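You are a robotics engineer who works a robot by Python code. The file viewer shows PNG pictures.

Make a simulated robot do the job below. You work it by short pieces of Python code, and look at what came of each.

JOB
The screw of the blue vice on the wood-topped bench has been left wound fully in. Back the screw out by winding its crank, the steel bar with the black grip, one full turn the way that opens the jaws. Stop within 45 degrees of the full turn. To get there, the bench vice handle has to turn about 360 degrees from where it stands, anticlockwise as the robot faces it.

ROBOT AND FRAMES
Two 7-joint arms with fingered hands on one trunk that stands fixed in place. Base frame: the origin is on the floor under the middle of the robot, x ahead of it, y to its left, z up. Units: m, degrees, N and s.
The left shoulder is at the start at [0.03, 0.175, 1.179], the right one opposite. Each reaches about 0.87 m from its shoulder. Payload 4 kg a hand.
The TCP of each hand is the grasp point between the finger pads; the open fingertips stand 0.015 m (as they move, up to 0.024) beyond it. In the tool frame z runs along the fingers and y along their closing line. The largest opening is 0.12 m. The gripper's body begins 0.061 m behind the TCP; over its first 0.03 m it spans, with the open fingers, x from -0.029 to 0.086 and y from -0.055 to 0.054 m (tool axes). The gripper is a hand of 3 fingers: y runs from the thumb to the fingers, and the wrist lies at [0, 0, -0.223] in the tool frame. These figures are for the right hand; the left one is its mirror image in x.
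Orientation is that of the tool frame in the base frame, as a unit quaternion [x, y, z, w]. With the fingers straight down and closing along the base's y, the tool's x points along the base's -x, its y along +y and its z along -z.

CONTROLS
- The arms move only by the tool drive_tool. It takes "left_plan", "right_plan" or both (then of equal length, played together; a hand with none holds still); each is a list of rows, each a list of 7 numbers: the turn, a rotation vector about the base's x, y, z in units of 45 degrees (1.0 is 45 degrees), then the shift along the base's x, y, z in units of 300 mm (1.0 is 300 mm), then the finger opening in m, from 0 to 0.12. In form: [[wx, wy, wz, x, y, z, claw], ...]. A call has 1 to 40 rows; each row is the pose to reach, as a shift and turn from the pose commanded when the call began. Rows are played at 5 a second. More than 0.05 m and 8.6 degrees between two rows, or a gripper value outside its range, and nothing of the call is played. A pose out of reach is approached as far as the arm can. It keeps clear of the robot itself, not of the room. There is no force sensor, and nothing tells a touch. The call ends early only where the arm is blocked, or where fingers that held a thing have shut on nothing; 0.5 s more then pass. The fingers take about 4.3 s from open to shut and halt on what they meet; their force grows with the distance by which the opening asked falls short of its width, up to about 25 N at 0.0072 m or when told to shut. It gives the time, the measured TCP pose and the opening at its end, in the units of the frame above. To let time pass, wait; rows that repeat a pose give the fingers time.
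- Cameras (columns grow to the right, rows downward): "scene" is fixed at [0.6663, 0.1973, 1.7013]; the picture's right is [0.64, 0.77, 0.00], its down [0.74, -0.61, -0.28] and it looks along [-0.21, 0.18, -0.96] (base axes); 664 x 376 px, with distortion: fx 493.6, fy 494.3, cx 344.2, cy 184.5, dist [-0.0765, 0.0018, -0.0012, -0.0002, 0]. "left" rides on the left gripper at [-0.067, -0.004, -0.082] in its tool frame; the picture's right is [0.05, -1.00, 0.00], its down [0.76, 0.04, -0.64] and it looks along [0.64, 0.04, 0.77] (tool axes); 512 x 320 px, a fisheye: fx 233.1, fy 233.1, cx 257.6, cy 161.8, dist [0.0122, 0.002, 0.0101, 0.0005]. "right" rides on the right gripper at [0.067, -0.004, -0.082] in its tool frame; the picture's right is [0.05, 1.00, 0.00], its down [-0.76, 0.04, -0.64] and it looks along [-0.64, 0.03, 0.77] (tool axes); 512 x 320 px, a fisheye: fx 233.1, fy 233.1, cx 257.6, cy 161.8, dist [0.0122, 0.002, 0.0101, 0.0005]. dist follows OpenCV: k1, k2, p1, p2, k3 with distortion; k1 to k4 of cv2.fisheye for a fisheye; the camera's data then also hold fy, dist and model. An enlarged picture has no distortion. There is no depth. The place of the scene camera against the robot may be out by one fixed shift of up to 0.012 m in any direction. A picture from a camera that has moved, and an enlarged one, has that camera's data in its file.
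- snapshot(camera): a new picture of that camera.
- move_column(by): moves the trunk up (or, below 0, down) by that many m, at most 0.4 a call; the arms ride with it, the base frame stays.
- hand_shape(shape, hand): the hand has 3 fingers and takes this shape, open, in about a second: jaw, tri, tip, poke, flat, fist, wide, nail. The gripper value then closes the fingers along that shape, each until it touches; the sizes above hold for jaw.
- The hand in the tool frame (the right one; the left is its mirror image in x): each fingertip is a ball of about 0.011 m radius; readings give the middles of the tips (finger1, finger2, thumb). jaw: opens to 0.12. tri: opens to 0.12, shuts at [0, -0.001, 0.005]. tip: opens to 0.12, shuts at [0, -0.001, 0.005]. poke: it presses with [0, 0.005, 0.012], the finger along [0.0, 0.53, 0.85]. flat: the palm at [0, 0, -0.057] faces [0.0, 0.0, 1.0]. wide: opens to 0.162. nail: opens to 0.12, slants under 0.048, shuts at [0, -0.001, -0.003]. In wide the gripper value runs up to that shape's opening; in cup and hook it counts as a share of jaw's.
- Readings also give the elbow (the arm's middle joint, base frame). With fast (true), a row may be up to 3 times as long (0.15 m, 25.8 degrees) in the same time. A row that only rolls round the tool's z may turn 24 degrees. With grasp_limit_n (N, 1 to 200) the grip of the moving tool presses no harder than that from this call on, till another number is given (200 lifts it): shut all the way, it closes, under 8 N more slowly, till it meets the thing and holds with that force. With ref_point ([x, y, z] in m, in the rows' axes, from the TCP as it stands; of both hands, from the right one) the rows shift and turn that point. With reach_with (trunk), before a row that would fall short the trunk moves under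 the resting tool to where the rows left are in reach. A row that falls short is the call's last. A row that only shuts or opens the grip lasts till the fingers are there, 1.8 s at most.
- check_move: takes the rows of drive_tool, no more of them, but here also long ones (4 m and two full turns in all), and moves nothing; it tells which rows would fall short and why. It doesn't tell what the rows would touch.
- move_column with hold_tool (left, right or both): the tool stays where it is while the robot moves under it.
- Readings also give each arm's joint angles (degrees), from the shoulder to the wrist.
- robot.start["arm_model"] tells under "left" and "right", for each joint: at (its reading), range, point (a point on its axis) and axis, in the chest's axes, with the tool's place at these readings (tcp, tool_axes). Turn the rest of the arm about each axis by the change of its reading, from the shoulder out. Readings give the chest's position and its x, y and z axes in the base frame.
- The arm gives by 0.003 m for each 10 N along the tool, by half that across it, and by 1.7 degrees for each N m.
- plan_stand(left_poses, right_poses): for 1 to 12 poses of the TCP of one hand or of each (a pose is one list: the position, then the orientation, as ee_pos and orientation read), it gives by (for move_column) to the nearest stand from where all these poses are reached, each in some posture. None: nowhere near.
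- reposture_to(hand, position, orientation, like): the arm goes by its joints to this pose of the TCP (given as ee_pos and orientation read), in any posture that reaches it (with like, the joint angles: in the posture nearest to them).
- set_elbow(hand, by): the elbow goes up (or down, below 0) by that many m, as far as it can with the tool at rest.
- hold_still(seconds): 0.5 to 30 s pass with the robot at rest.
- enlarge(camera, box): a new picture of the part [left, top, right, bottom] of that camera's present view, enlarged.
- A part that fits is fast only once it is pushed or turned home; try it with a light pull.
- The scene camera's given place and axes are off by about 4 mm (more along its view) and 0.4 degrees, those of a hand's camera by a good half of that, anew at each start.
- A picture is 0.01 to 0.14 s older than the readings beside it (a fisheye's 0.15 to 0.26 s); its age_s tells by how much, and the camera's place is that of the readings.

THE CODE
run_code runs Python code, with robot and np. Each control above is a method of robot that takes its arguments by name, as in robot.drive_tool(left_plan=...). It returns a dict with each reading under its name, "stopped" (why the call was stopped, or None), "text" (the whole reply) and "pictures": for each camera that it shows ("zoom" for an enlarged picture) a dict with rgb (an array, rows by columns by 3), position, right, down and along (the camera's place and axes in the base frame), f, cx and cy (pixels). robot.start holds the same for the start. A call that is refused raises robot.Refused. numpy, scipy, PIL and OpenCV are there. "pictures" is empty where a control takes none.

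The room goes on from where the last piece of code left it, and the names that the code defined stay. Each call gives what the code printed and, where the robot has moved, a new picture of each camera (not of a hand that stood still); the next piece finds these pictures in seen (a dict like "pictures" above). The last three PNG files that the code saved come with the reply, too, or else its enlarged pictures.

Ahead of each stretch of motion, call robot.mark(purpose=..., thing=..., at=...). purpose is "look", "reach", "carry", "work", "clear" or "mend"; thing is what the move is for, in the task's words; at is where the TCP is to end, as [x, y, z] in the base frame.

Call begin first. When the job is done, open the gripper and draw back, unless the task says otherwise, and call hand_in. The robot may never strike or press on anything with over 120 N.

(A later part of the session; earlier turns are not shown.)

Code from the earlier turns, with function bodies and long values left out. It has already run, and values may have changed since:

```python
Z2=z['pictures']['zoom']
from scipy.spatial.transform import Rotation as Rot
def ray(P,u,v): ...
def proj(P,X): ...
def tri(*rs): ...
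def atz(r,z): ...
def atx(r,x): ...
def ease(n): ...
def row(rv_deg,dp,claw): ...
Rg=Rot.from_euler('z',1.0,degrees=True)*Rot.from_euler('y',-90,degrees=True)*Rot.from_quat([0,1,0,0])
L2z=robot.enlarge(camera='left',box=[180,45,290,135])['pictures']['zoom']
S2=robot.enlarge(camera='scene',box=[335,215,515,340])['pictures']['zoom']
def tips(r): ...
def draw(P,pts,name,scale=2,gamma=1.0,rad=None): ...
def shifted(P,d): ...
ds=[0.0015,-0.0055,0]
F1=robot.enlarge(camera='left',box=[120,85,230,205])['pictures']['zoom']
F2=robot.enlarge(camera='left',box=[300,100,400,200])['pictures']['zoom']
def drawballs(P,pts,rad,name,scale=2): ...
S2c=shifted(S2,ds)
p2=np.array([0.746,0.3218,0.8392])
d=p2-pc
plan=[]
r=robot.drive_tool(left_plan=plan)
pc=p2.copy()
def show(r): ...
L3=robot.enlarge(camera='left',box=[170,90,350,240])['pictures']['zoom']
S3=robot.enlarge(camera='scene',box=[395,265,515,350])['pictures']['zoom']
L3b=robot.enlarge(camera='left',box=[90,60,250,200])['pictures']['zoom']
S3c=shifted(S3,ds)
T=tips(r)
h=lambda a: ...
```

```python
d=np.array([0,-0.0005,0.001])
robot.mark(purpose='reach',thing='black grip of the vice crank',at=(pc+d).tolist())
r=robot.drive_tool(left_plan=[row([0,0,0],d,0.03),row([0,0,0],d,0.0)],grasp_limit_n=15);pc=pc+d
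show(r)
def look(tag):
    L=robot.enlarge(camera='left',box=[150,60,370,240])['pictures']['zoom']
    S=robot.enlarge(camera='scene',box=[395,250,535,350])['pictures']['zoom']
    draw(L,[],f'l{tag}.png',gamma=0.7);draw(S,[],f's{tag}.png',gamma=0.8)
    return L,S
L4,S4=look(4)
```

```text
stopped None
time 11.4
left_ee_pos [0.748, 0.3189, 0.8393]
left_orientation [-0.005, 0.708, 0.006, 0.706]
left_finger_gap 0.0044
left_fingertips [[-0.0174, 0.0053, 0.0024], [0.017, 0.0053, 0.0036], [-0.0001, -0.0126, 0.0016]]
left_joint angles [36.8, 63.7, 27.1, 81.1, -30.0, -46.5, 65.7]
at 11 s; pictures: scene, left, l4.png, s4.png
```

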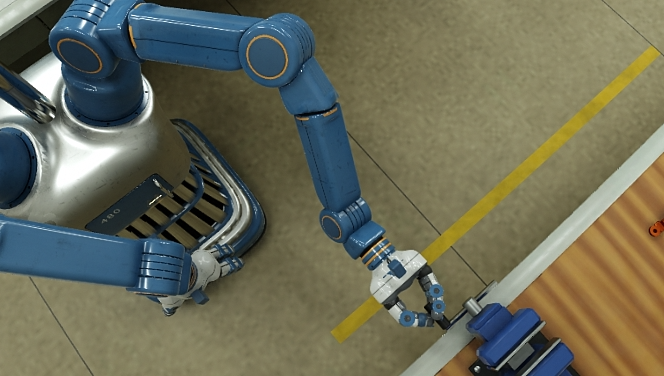

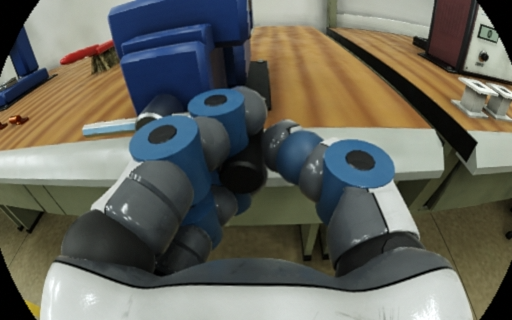

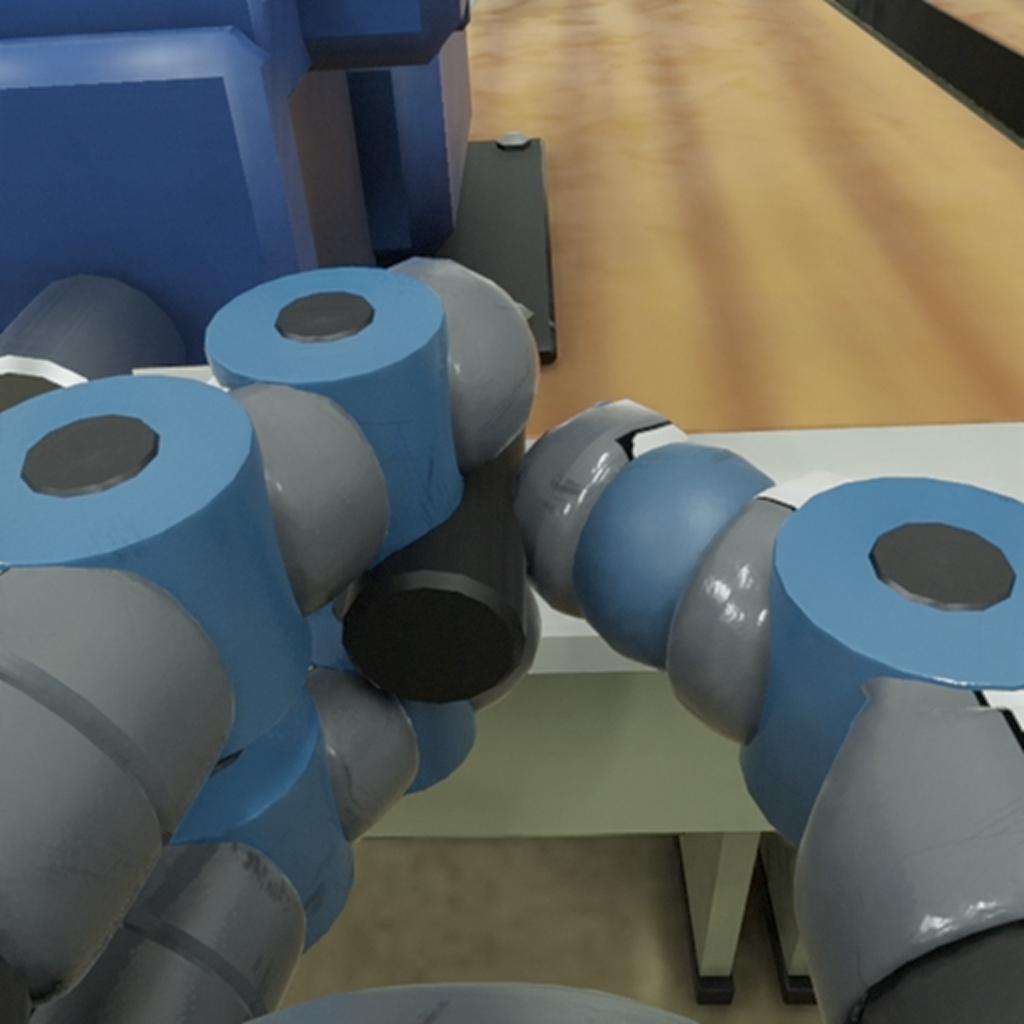

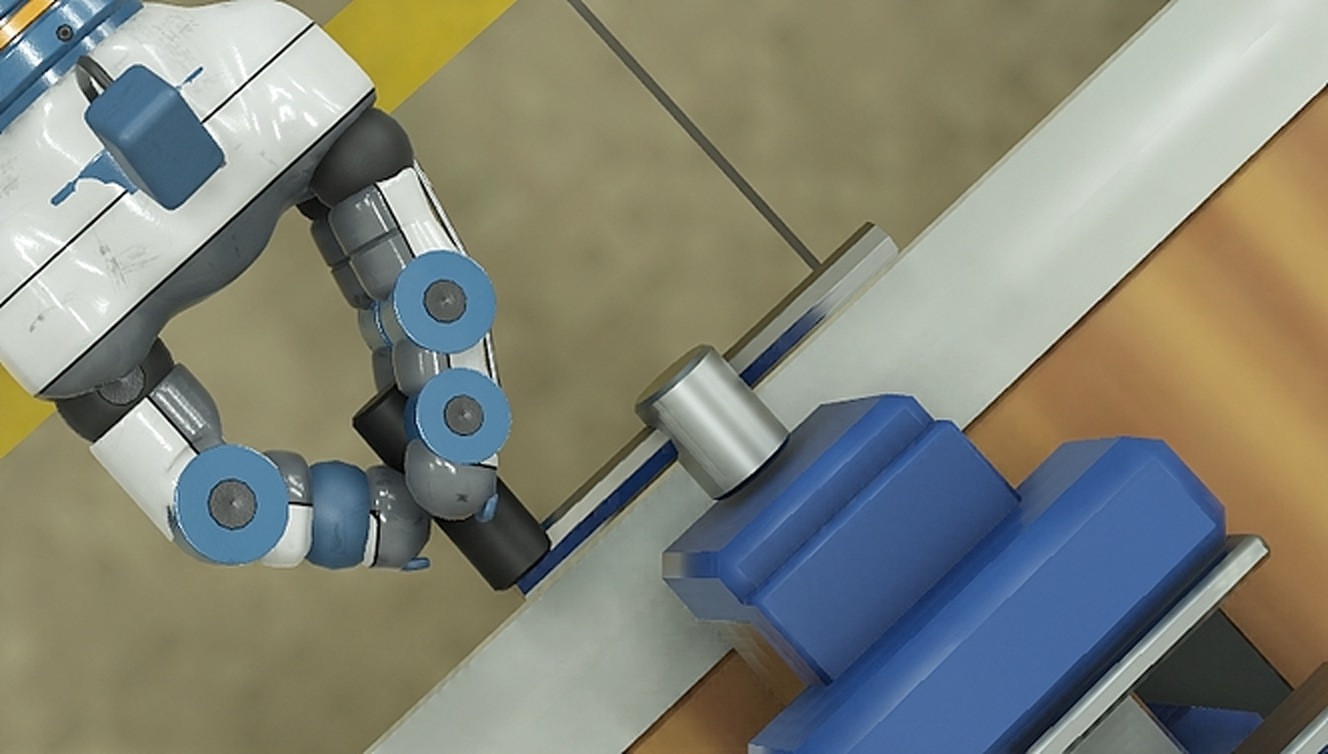

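```python
Rz=Rot.from_euler('z',0.9,degrees=True)
ax=Rz.apply([1,0,0]);ey=Rz.apply([0,1,0]);ez=np.array([0,0,1.])
RAD=0.055
C=pc+RAD*ey
PITCH=0.003
def circ(deg):
    a=np.radians(deg);return C+RAD*(-np.cos(a)*ey+np.sin(a)*ez)-ax*PITCH*deg/360
angs=[3,9,18,28,39,50,61,72,82,90]
plan=[row([0,0,0],circ(a)-pc,0.0) for a in angs]
robot.mark(purpose='work',thing='vice crank',at=circ(90).tolist())
r=robot.drive_tool(left_plan=plan);pc=circ(90)
print(pc);show(r)
L5,S5=look(5)
```

```text
[0.7444 0.3763 0.8952]
stopped None
time 13.7
left_ee_pos [0.7455, 0.3749, 0.8959]
left_orientation [-0.006, 0.707, 0.005, 0.707]
left_finger_gap 0.0044
left_fingertips [[-0.0179, 0.0045, 0.0029], [0.0195, 0.001, 0.001], [0.0002, -0.008, 0.0001]]
left_joint angles [41.1, 56.9, 29.4, 79.9, -35.0, -38.8, 72.6]
at 14 s; pictures: scene, left, l5.png, s5.png
```

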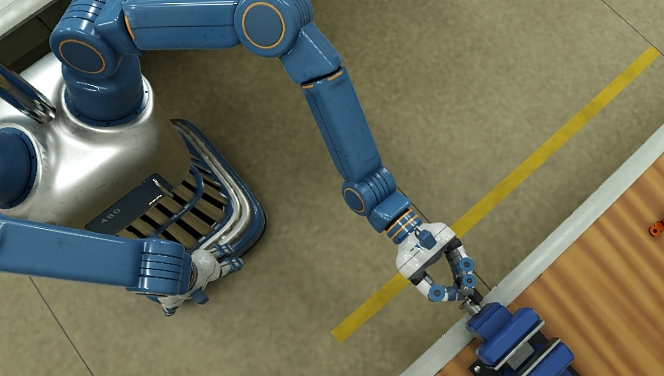

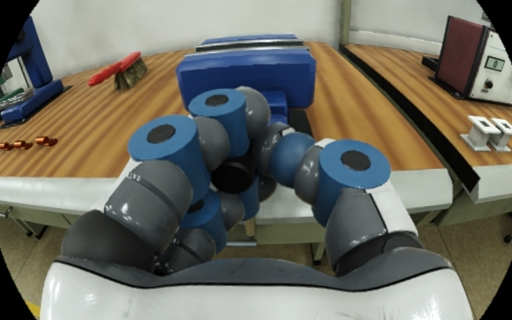

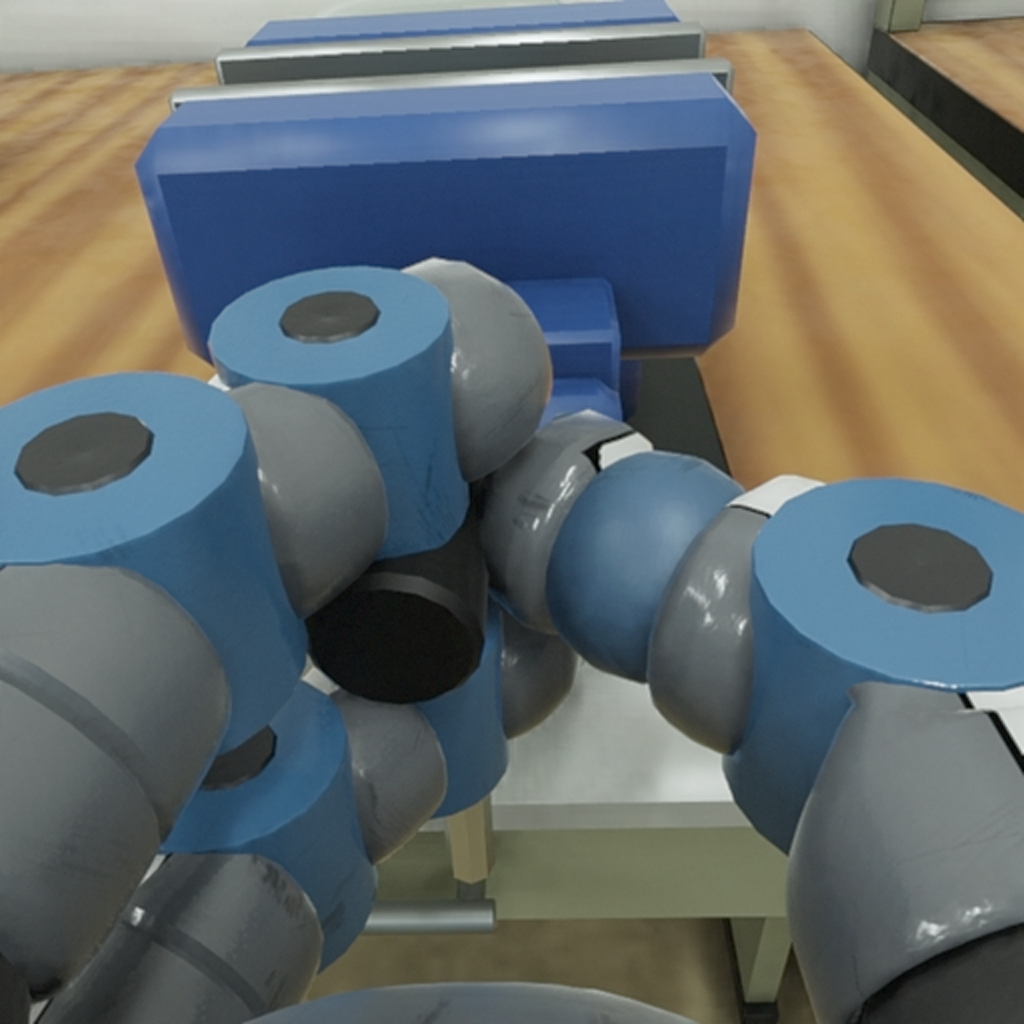

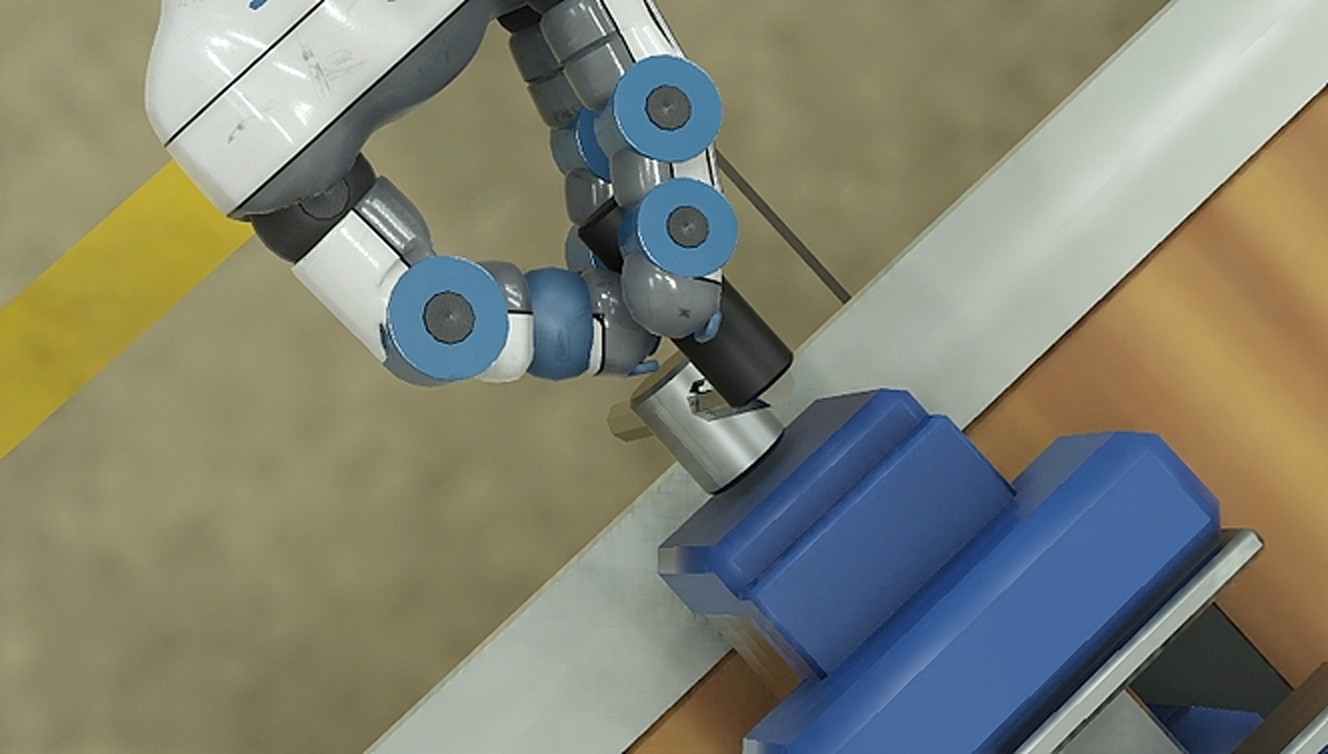

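```python
from scipy.optimize import least_squares
AM=robot.start['arm_model']['left']
def fk(q,r):
    R=np.eye(3);t=np.zeros(3);el=None
    for i in range(7):
        Ri=Rot.from_rotvec(np.array(AM['axis'][i])*np.radians(q[i]-AM['at'][i])).as_matrix();p=np.array(AM['point'][i])
        if i==3: el=R@p+t
        t=R@(p-Ri@p)+t;R=R@Ri
    c=np.array(r['chest position'])
    return c+R@np.array(AM['tcp'])+t, R@np.array(AM['tool_axes']).T, c+el
print(fk(r['left_joint angles'],r),r['left_elbow'])
print([l for l in r['text'].split('\n') if 'allow' in l])
lo,hi=np.array(AM['range']).T
def ik(p,R,q0):
    def f(q):
        a,B,_=fk(q,r);return np.r_[(a-p)*3000,Rot.from_matrix(B@R.as_matrix().T).as_rotvec(degrees=True)*10,(q-q0)*0.1]
    s=least_squares(f,np.clip(q0,lo+3.1,hi-3.1),bounds=(lo+3,hi-3));return s.x,np.linalg.norm(s.fun[:6])
q=np.array(r['left_joint angles'])
for a in np.arange(105,361,15):
    rho=(a-90)*190/270
    q,e=ik(circ(a),Rot.from_rotvec(-ax*rho,degrees=True)*Rg,q);print(a,round(rho),np.round(q),round(e,2),fk(q,r)[2])
for tot in [90,135,180,200,225]:
    plan=[row(-ax*(a-90)*tot/270,circ(a)-pc,0.0) for a in np.arange(100,361,10)]
    print(tot,robot.check_move(left_plan=plan)['text'].split('\n')[0])
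print('jaw travel',atz(ray(S5,*h((907,391))),0.88)-atz(ray(S4,*h((912,397))),0.88))
print('grip base',tri(ray(L5,*h((396,647))),(np.array([0.7283,0,0.9]),np.array([0,1.,0]))), atx(ray(L5,*h((396,647))),0.7283)-r['left_ee_pos'],atx(ray(L4,*h((433,646))),0.7297)-np.array([0.748,0.3189,0.8393]))
```

```text
(array([0.7446, 0.3752, 0.8961]), array([[-0.0014, -0.016 ,  0.9999],
       [-0.0014,  0.9999,  0.016 ],
       [-1.    , -0.0014, -0.0014]]), array([0.2638, 0.3988, 1.0648])) [0.2628, 0.3956, 1.0635]
["left joints allow a turn about the tool's z of: [360.0, -260.0]"]
105 11 [ 45.  59.  34.  78. -38. -36.  83.] 0.04 [0.2569 0.4101 1.0521]
120 21 [ 48.  61.  38.  76. -42. -34.  92.] 0.04 [0.2507 0.42   1.0369]
135 32 [ 51.  64.  42.  74. -46. -31. 102.] 0.05 [0.2453 0.4281 1.0191]
150 42 [ 53.  67.  47.  72. -50. -29. 112.] 0.05 [0.2408 0.434  0.9994]
165 53 [ 55.  71.  50.  70. -54. -27. 122.] 0.05 [0.2372 0.4376 0.9789]
180 63 [ 56.  74.  54.  69. -57. -26. 131.] 0.05 [0.2344 0.4388 0.9586]
195 74 [ 57.  78.  58.  68. -60. -24. 139.] 0.05 [0.2322 0.4381 0.9392]
210 84 [ 58.  81.  61.  67. -61. -23. 147.] 0.04 [0.2305 0.436  0.9211]
225 95 [ 59.  84.  64.  67. -61. -22. 154.] 0.03 [0.229  0.4328 0.9045]
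240 106 [ 59.  87.  66.  68. -60. -22. 159.] 0.02 [0.2277 0.429  0.8898]
255 116 [ 60.  90.  69.  69. -57. -21. 163.] 0.01 [0.2266 0.4251 0.8772]
270 127 [ 60.  92.  71.  71. -53. -21. 166.] 0.01 [0.2258 0.4213 0.8673]
285 137 [ 60.  94.  74.  72. -49. -22. 169.] 0.01 [0.2251 0.4176 0.8584]
300 148 [ 60.  96.  78.  75. -42. -21. 169.] 0.01 [0.2233 0.4128 0.8467]
315 158 [ 60.  99.  81.  77. -35. -21. 169.] 0.01 [0.2223 0.4082 0.8375]
330 169 [ 60. 100.  85.  79. -28. -21. 169.] 0.01 [0.2217 0.4039 0.83  ]
345 179 [ 60. 102.  89.  81. -21. -22. 169.] 0.01 [0.2215 0.3996 0.8235]
360 190 [ 60. 104.  93.  82. -13. -22. 169.] 0.01 [0.2216 0.3953 0.8176]
90 every row is in reach
135 every row is in reach
180 every row is in reach
200 every row is in reach
225 every row is in reach
jaw travel [-0.0016  0.0001  0.    ]
grip base (array([0.7281, 0.3851, 0.8998]), [np.float64(0.0003069450771537408), np.float64(0.0003069450771537769)]) [-0.0172  0.0103  0.0032] [-0.0183  0.006   0.0049]
at 14 s; pictures: scene
```

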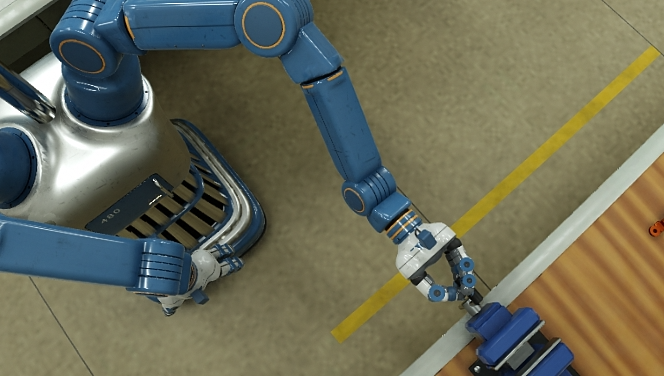

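```python
g=np.array([0.0005,0.009,0])
PITCH=0.006;A0=96.5;K=0.8
G0=pc+Rg.apply(g)
H=G0-RAD*(-np.cos(np.radians(A0))*ey+np.sin(np.radians(A0))*ez)
print('hub',H)
def pose(deg):
    a=np.radians(deg)
    R=Rot.from_rotvec(-ax*K*(deg-A0),degrees=True)*Rg
    return H+RAD*(-np.cos(a)*ey+np.sin(a)*ez)-ax*PITCH*(deg-A0)/360-R.apply(g),R
Rc=Rg
def wind(angs):
    global pc,Rc
    plan=[]
    for a in angs:
        p,R=pose(a);plan.append(row((R*Rc.inv()).as_rotvec(degrees=True),p-pc,0.0))
    t=robot.check_move(left_plan=plan)['text'];assert t.startswith('every'),t
    robot.mark(purpose='work',thing='vice crank',at=p.tolist())
    r=robot.drive_tool(left_plan=plan);pc,Rc=p,R
    print(pc,Rc.as_quat());show(r);print(r['left_elbow']);return r
r=wind([101]+list(range(110,231,10)))
L6,S6=look(6)
```

```text
hub [0.7443 0.3791 0.8401]
[0.7415 0.4174 0.8064] [-0.5713  0.4176 -0.564   0.4255]
stopped None
time 17.0
left_ee_pos [0.7424, 0.4181, 0.8083]
left_orientation [0.571, -0.417, 0.565, -0.425]
left_finger_gap 0.0038
left_fingertips [[-0.0195, 0.0044, 0.0032], [0.0201, 0.0007, 0.0005], [0.0005, -0.0081, -0.0012]]
left_joint angles [61.6, 89.5, 74.2, 67.8, -60.7, -15.8, 155.0]
[0.2179, 0.4324, 0.8829]
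at 17 s; pictures: scene, left, l6.png, s6.png
```

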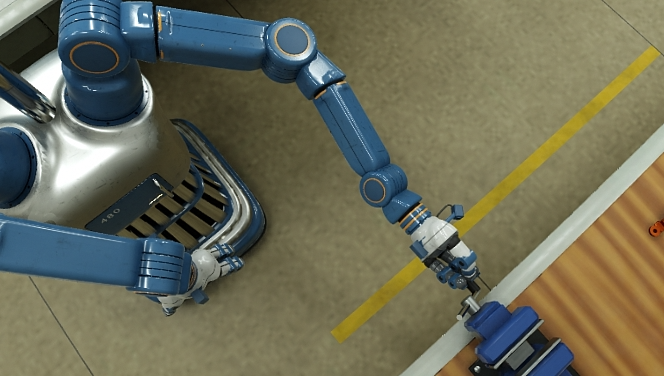

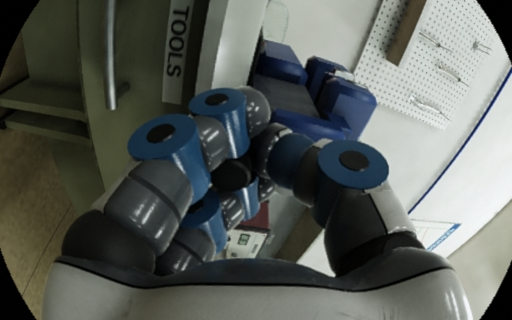

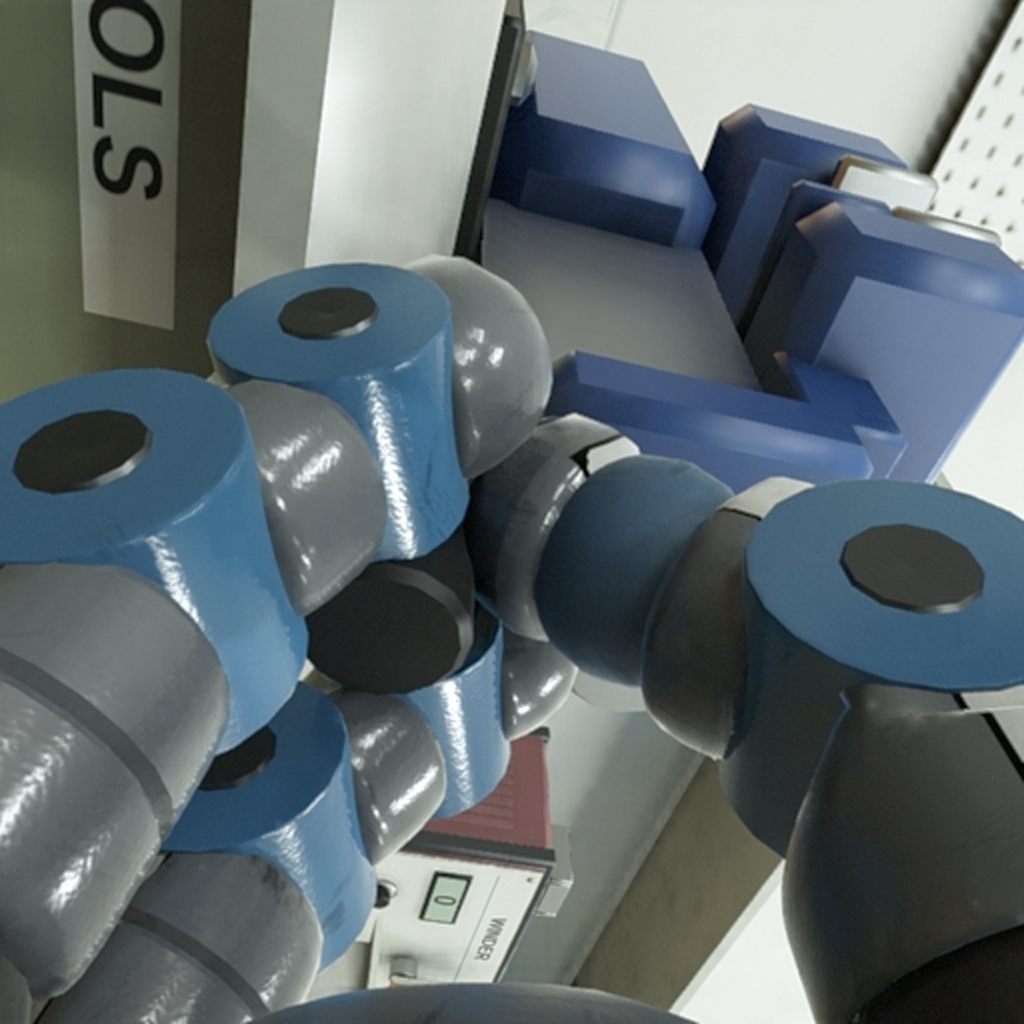

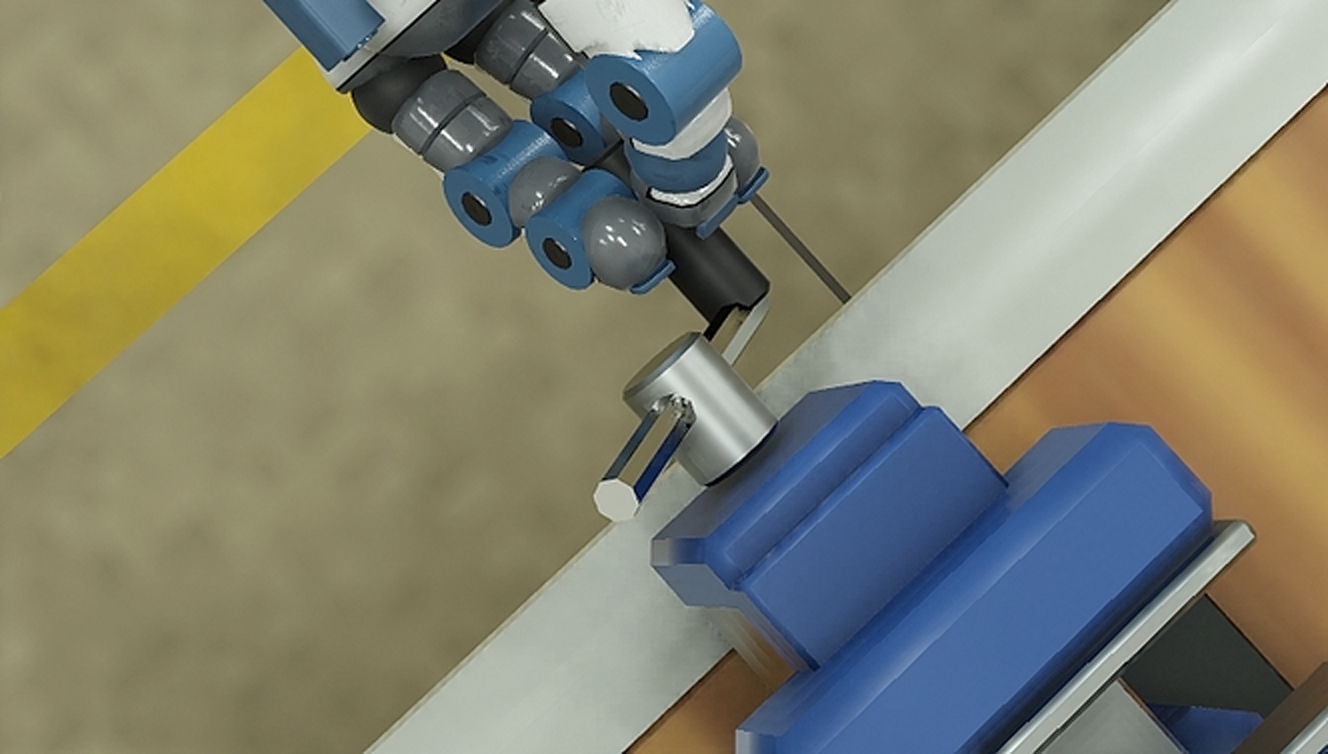

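```python
r=wind([235]+list(range(245,356,10))+[360])
L7,S7=look(7)
```

```text
[0.7407 0.3315 0.835 ] [-0.6801 -0.1925 -0.6833 -0.183 ]
stopped None
time 20.1
left_ee_pos [0.7414, 0.3345, 0.8313]
left_orientation [0.682, 0.193, 0.682, 0.182]
left_finger_gap 0.0039
left_fingertips [[-0.0191, 0.0038, 0.0015], [0.0201, 0.0007, 0.0005], [0.0005, -0.0081, -0.0012]]
left_joint angles [60.0, 112.7, 104.1, 81.3, 2.4, -19.6, 161.9]
[0.2155, 0.3714, 0.7798]
at 20 s; pictures: scene, left, l7.png, s7.png
```

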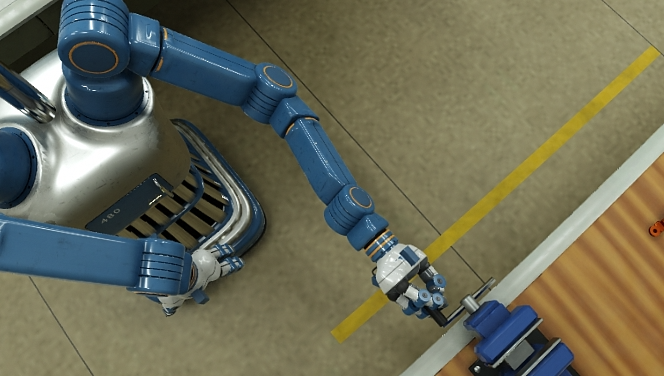

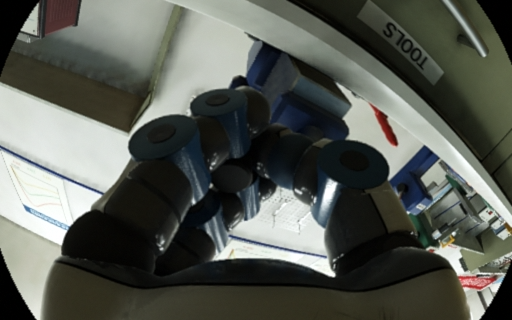

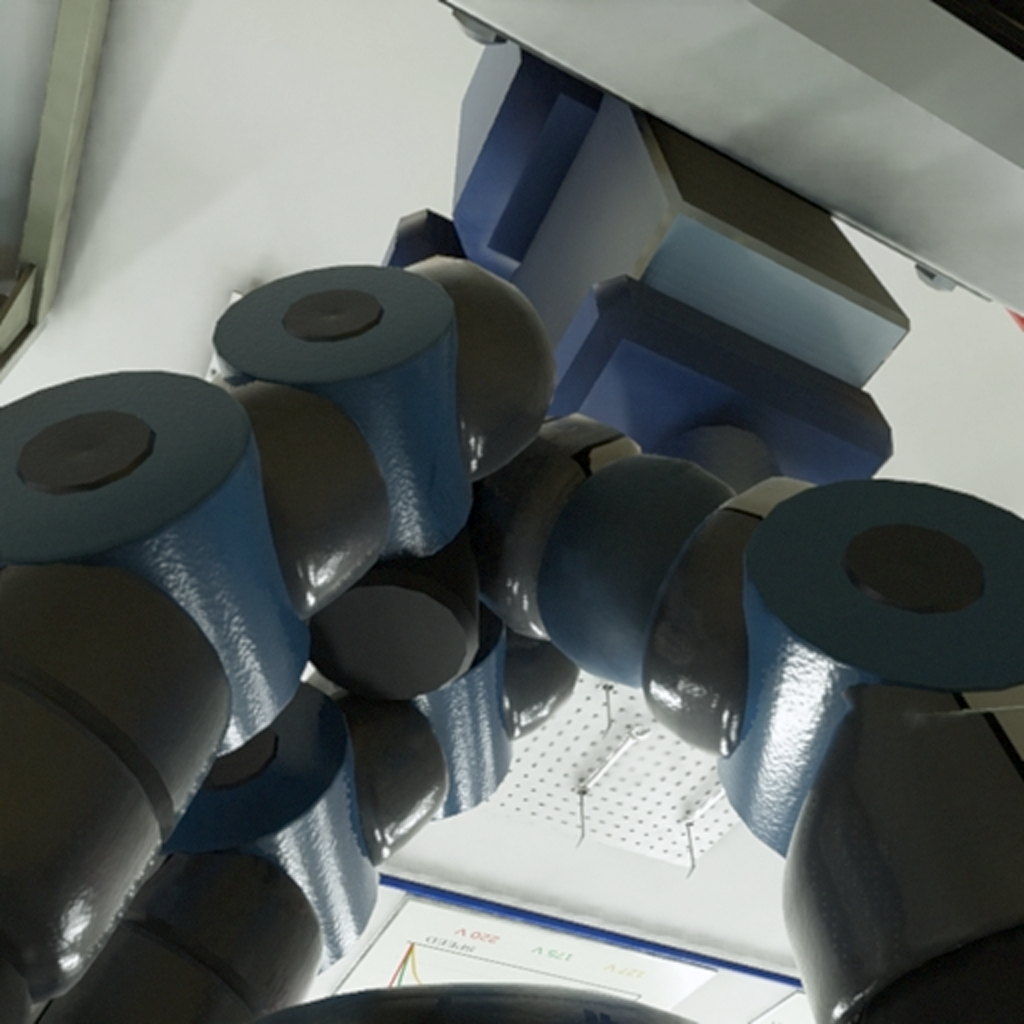

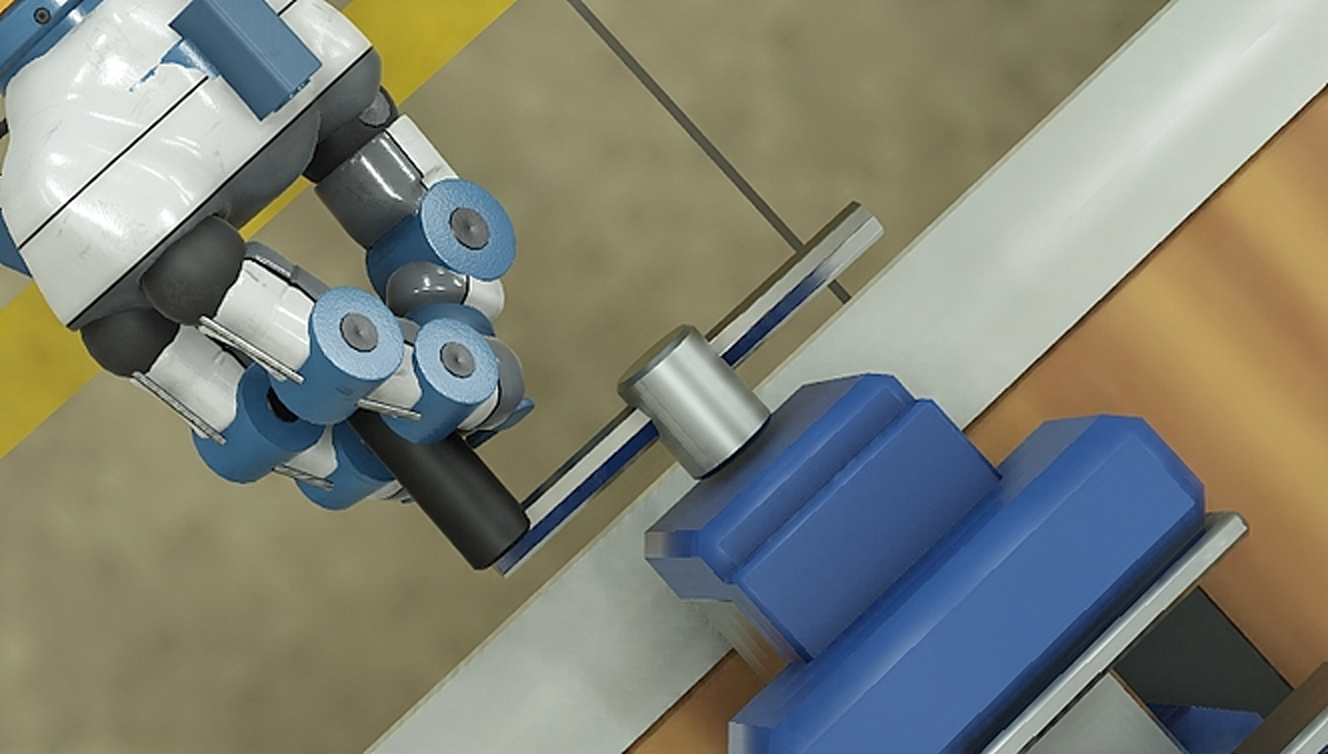

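```python
robot.mark(purpose='clear',thing='black grip of the vice crank',at=pc.tolist())
r=robot.drive_tool(left_plan=[row([0,0,0],[0,0,0],0.058)]);show(r)
L8,S8=look(8)
```

```text
stopped None
time 21.4
left_ee_pos [0.7414, 0.3309, 0.8358]
left_orientation [0.68, 0.193, 0.683, 0.184]
left_finger_gap 0.0565
left_fingertips [[-0.015, 0.0401, 0.0039], [0.0149, 0.0387, 0.0054], [-0.0003, -0.0405, 0.0035]]
left_joint angles [59.8, 112.6, 104.2, 81.3, 2.4, -19.5, 161.9]
at 21 s; pictures: scene, left, l8.png, s8.png
```

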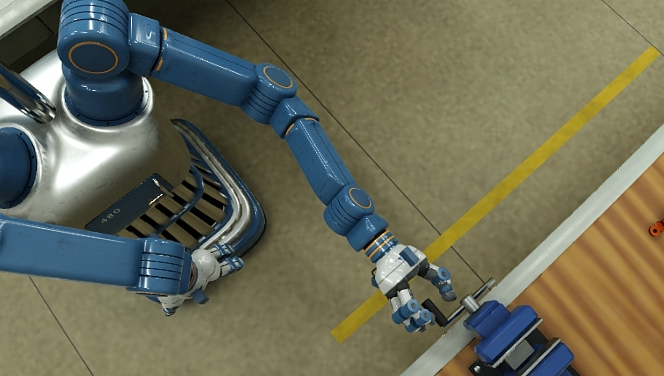

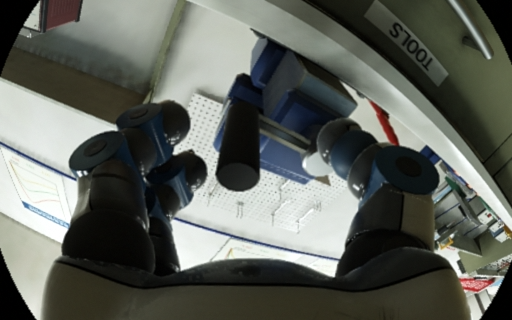

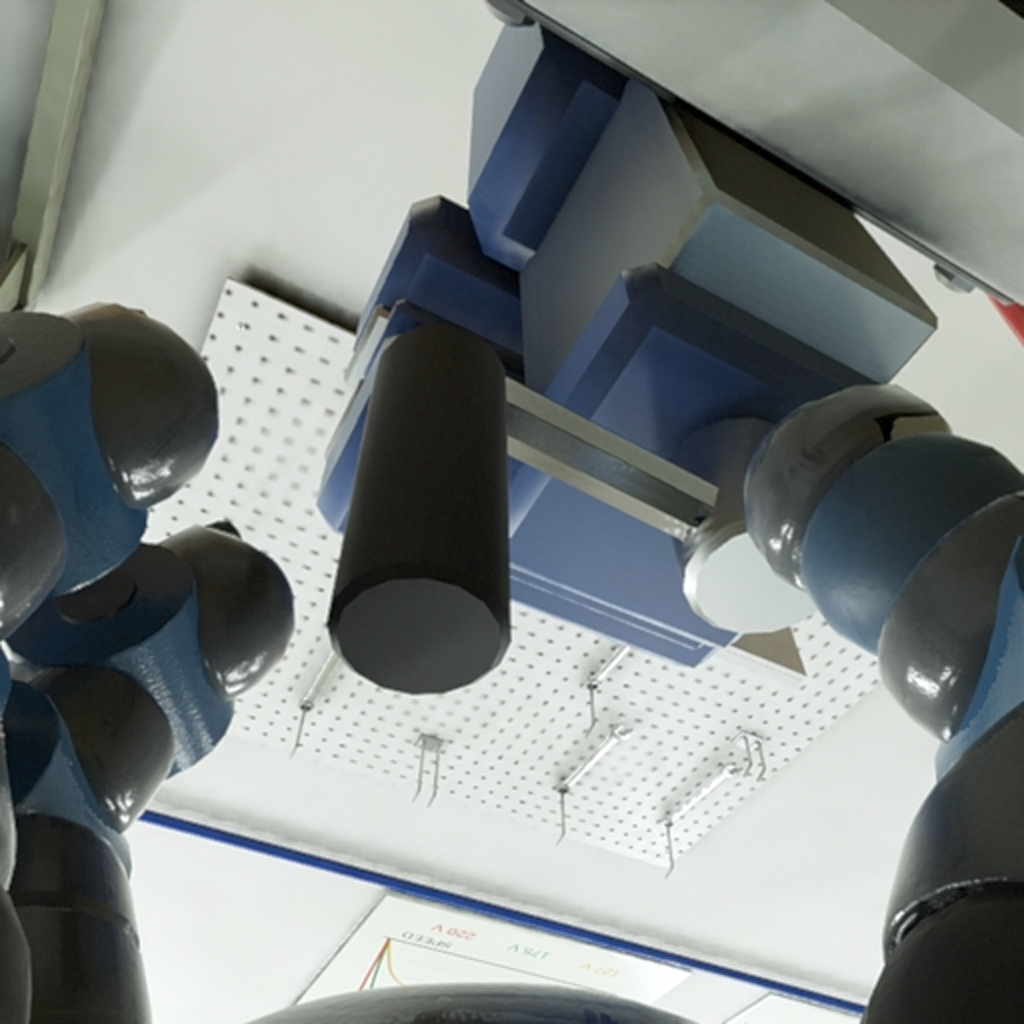

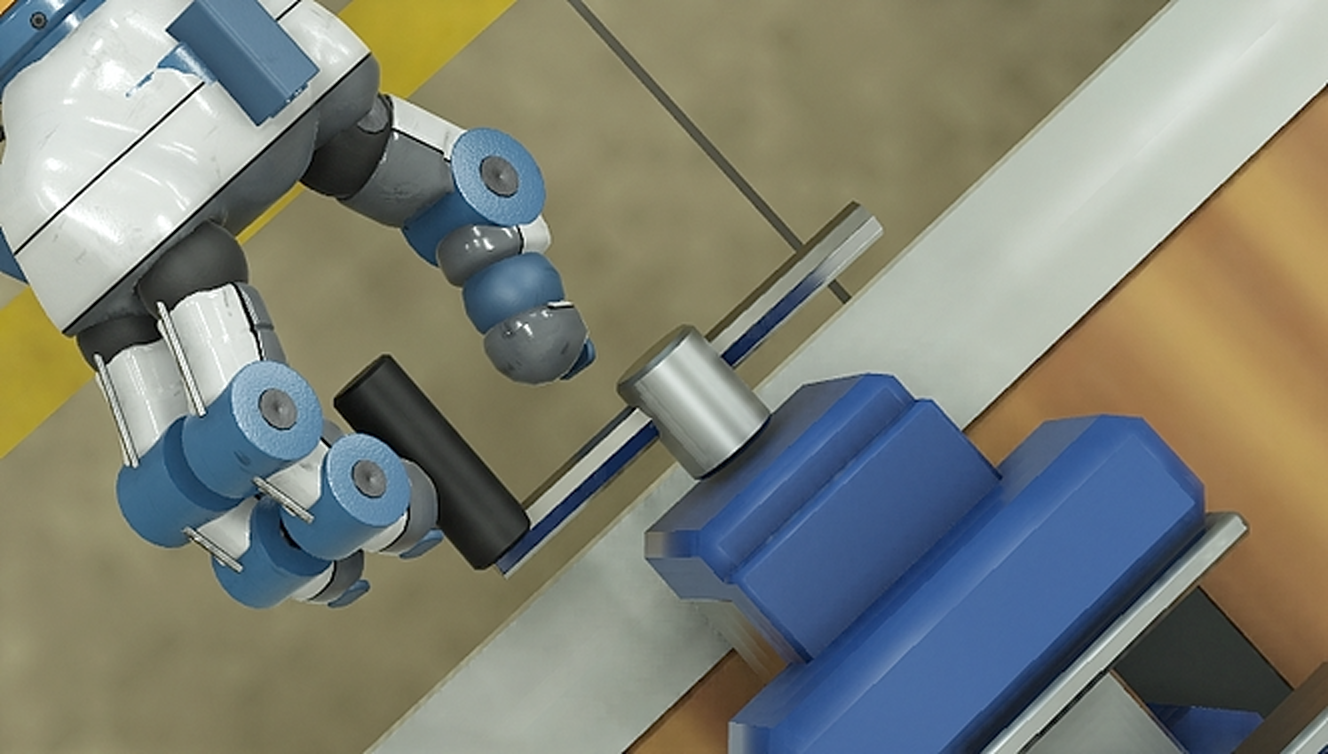

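```python
d=-ax*0.14
plan=[row([0,0,0],d*s,0.058+(0.10-0.058)*(i+1)/8) for i,s in enumerate(ease(8))]
t=robot.check_move(left_plan=plan)['text'];print(t);assert t.startswith('every')
robot.mark(purpose='clear',thing='black grip of the vice crank',at=(pc+d).tolist())
r=robot.drive_tool(left_plan=plan);pc=pc+d;show(r)
L9=robot.enlarge(camera='left',box=[200,20,360,140])['pictures']['zoom']
S9=robot.enlarge(camera='scene',box=[415,272,515,342])['pictures']['zoom']
```

```text
every row is in reach
left fingertips at the last pose, as now bent (base frame): [[0.607, 0.288, 0.843], [0.606, 0.304, 0.868], [0.605, 0.365, 0.814]]
stopped None
time 23.5
left_ee_pos [0.6019, 0.3301, 0.8349]
left_orientation [0.68, 0.193, 0.683, 0.184]
left_finger_gap 0.0993
left_fingertips [[-0.0141, 0.0606, 0.0045], [0.0146, 0.0604, 0.0052], [0.0, -0.0611, 0.0026]]
left_joint angles [84.6, 117.7, 95.2, 114.6, 4.1, -29.9, 159.1]
at 23 s; pictures: scene, left, 058_zoom.png, 059_zoom.png
```

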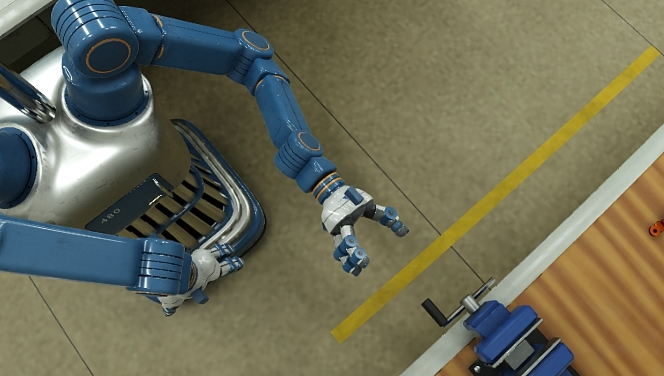

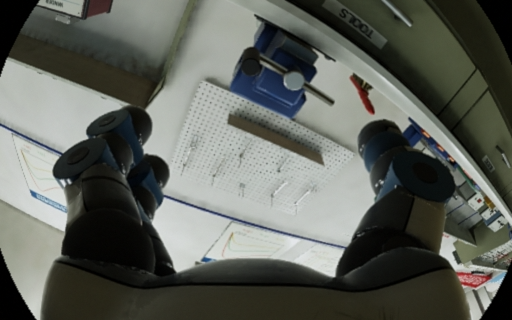

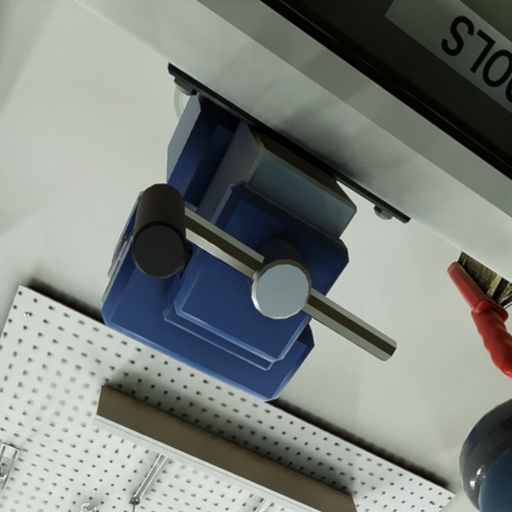

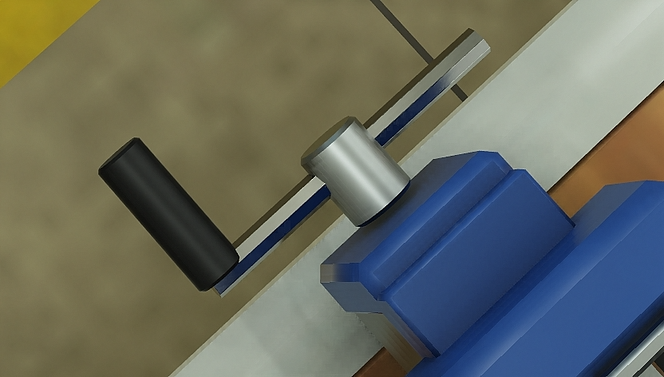

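```python
S9c=shifted(S9,ds)
G,_=tri(ray(L9,157,251),ray(S9c,117,157));B,_=tri(ray(L9,392,351),ray(S9c,481,39))
print(G,B,'end',np.degrees(np.arctan2(G[2]-B[2],B[1]-G[1])),'start',np.degrees(np.arctan2(0.8431-0.8446,0.116)))
print('jaw travel',atz(ray(S9,499,153),0.88)-atz(ray(Z2,512,168),0.88))
```

```text
[0.7252 0.3242 0.8353] [0.7741 0.4417 0.8397] end -2.142095673978173 start -0.7408524093893669
jaw travel [-0.0058  0.0001  0.    ]
at 23 s; pictures: none, as the robot has not moved
```

Request:
hand_in()

```text
Handed in.
```

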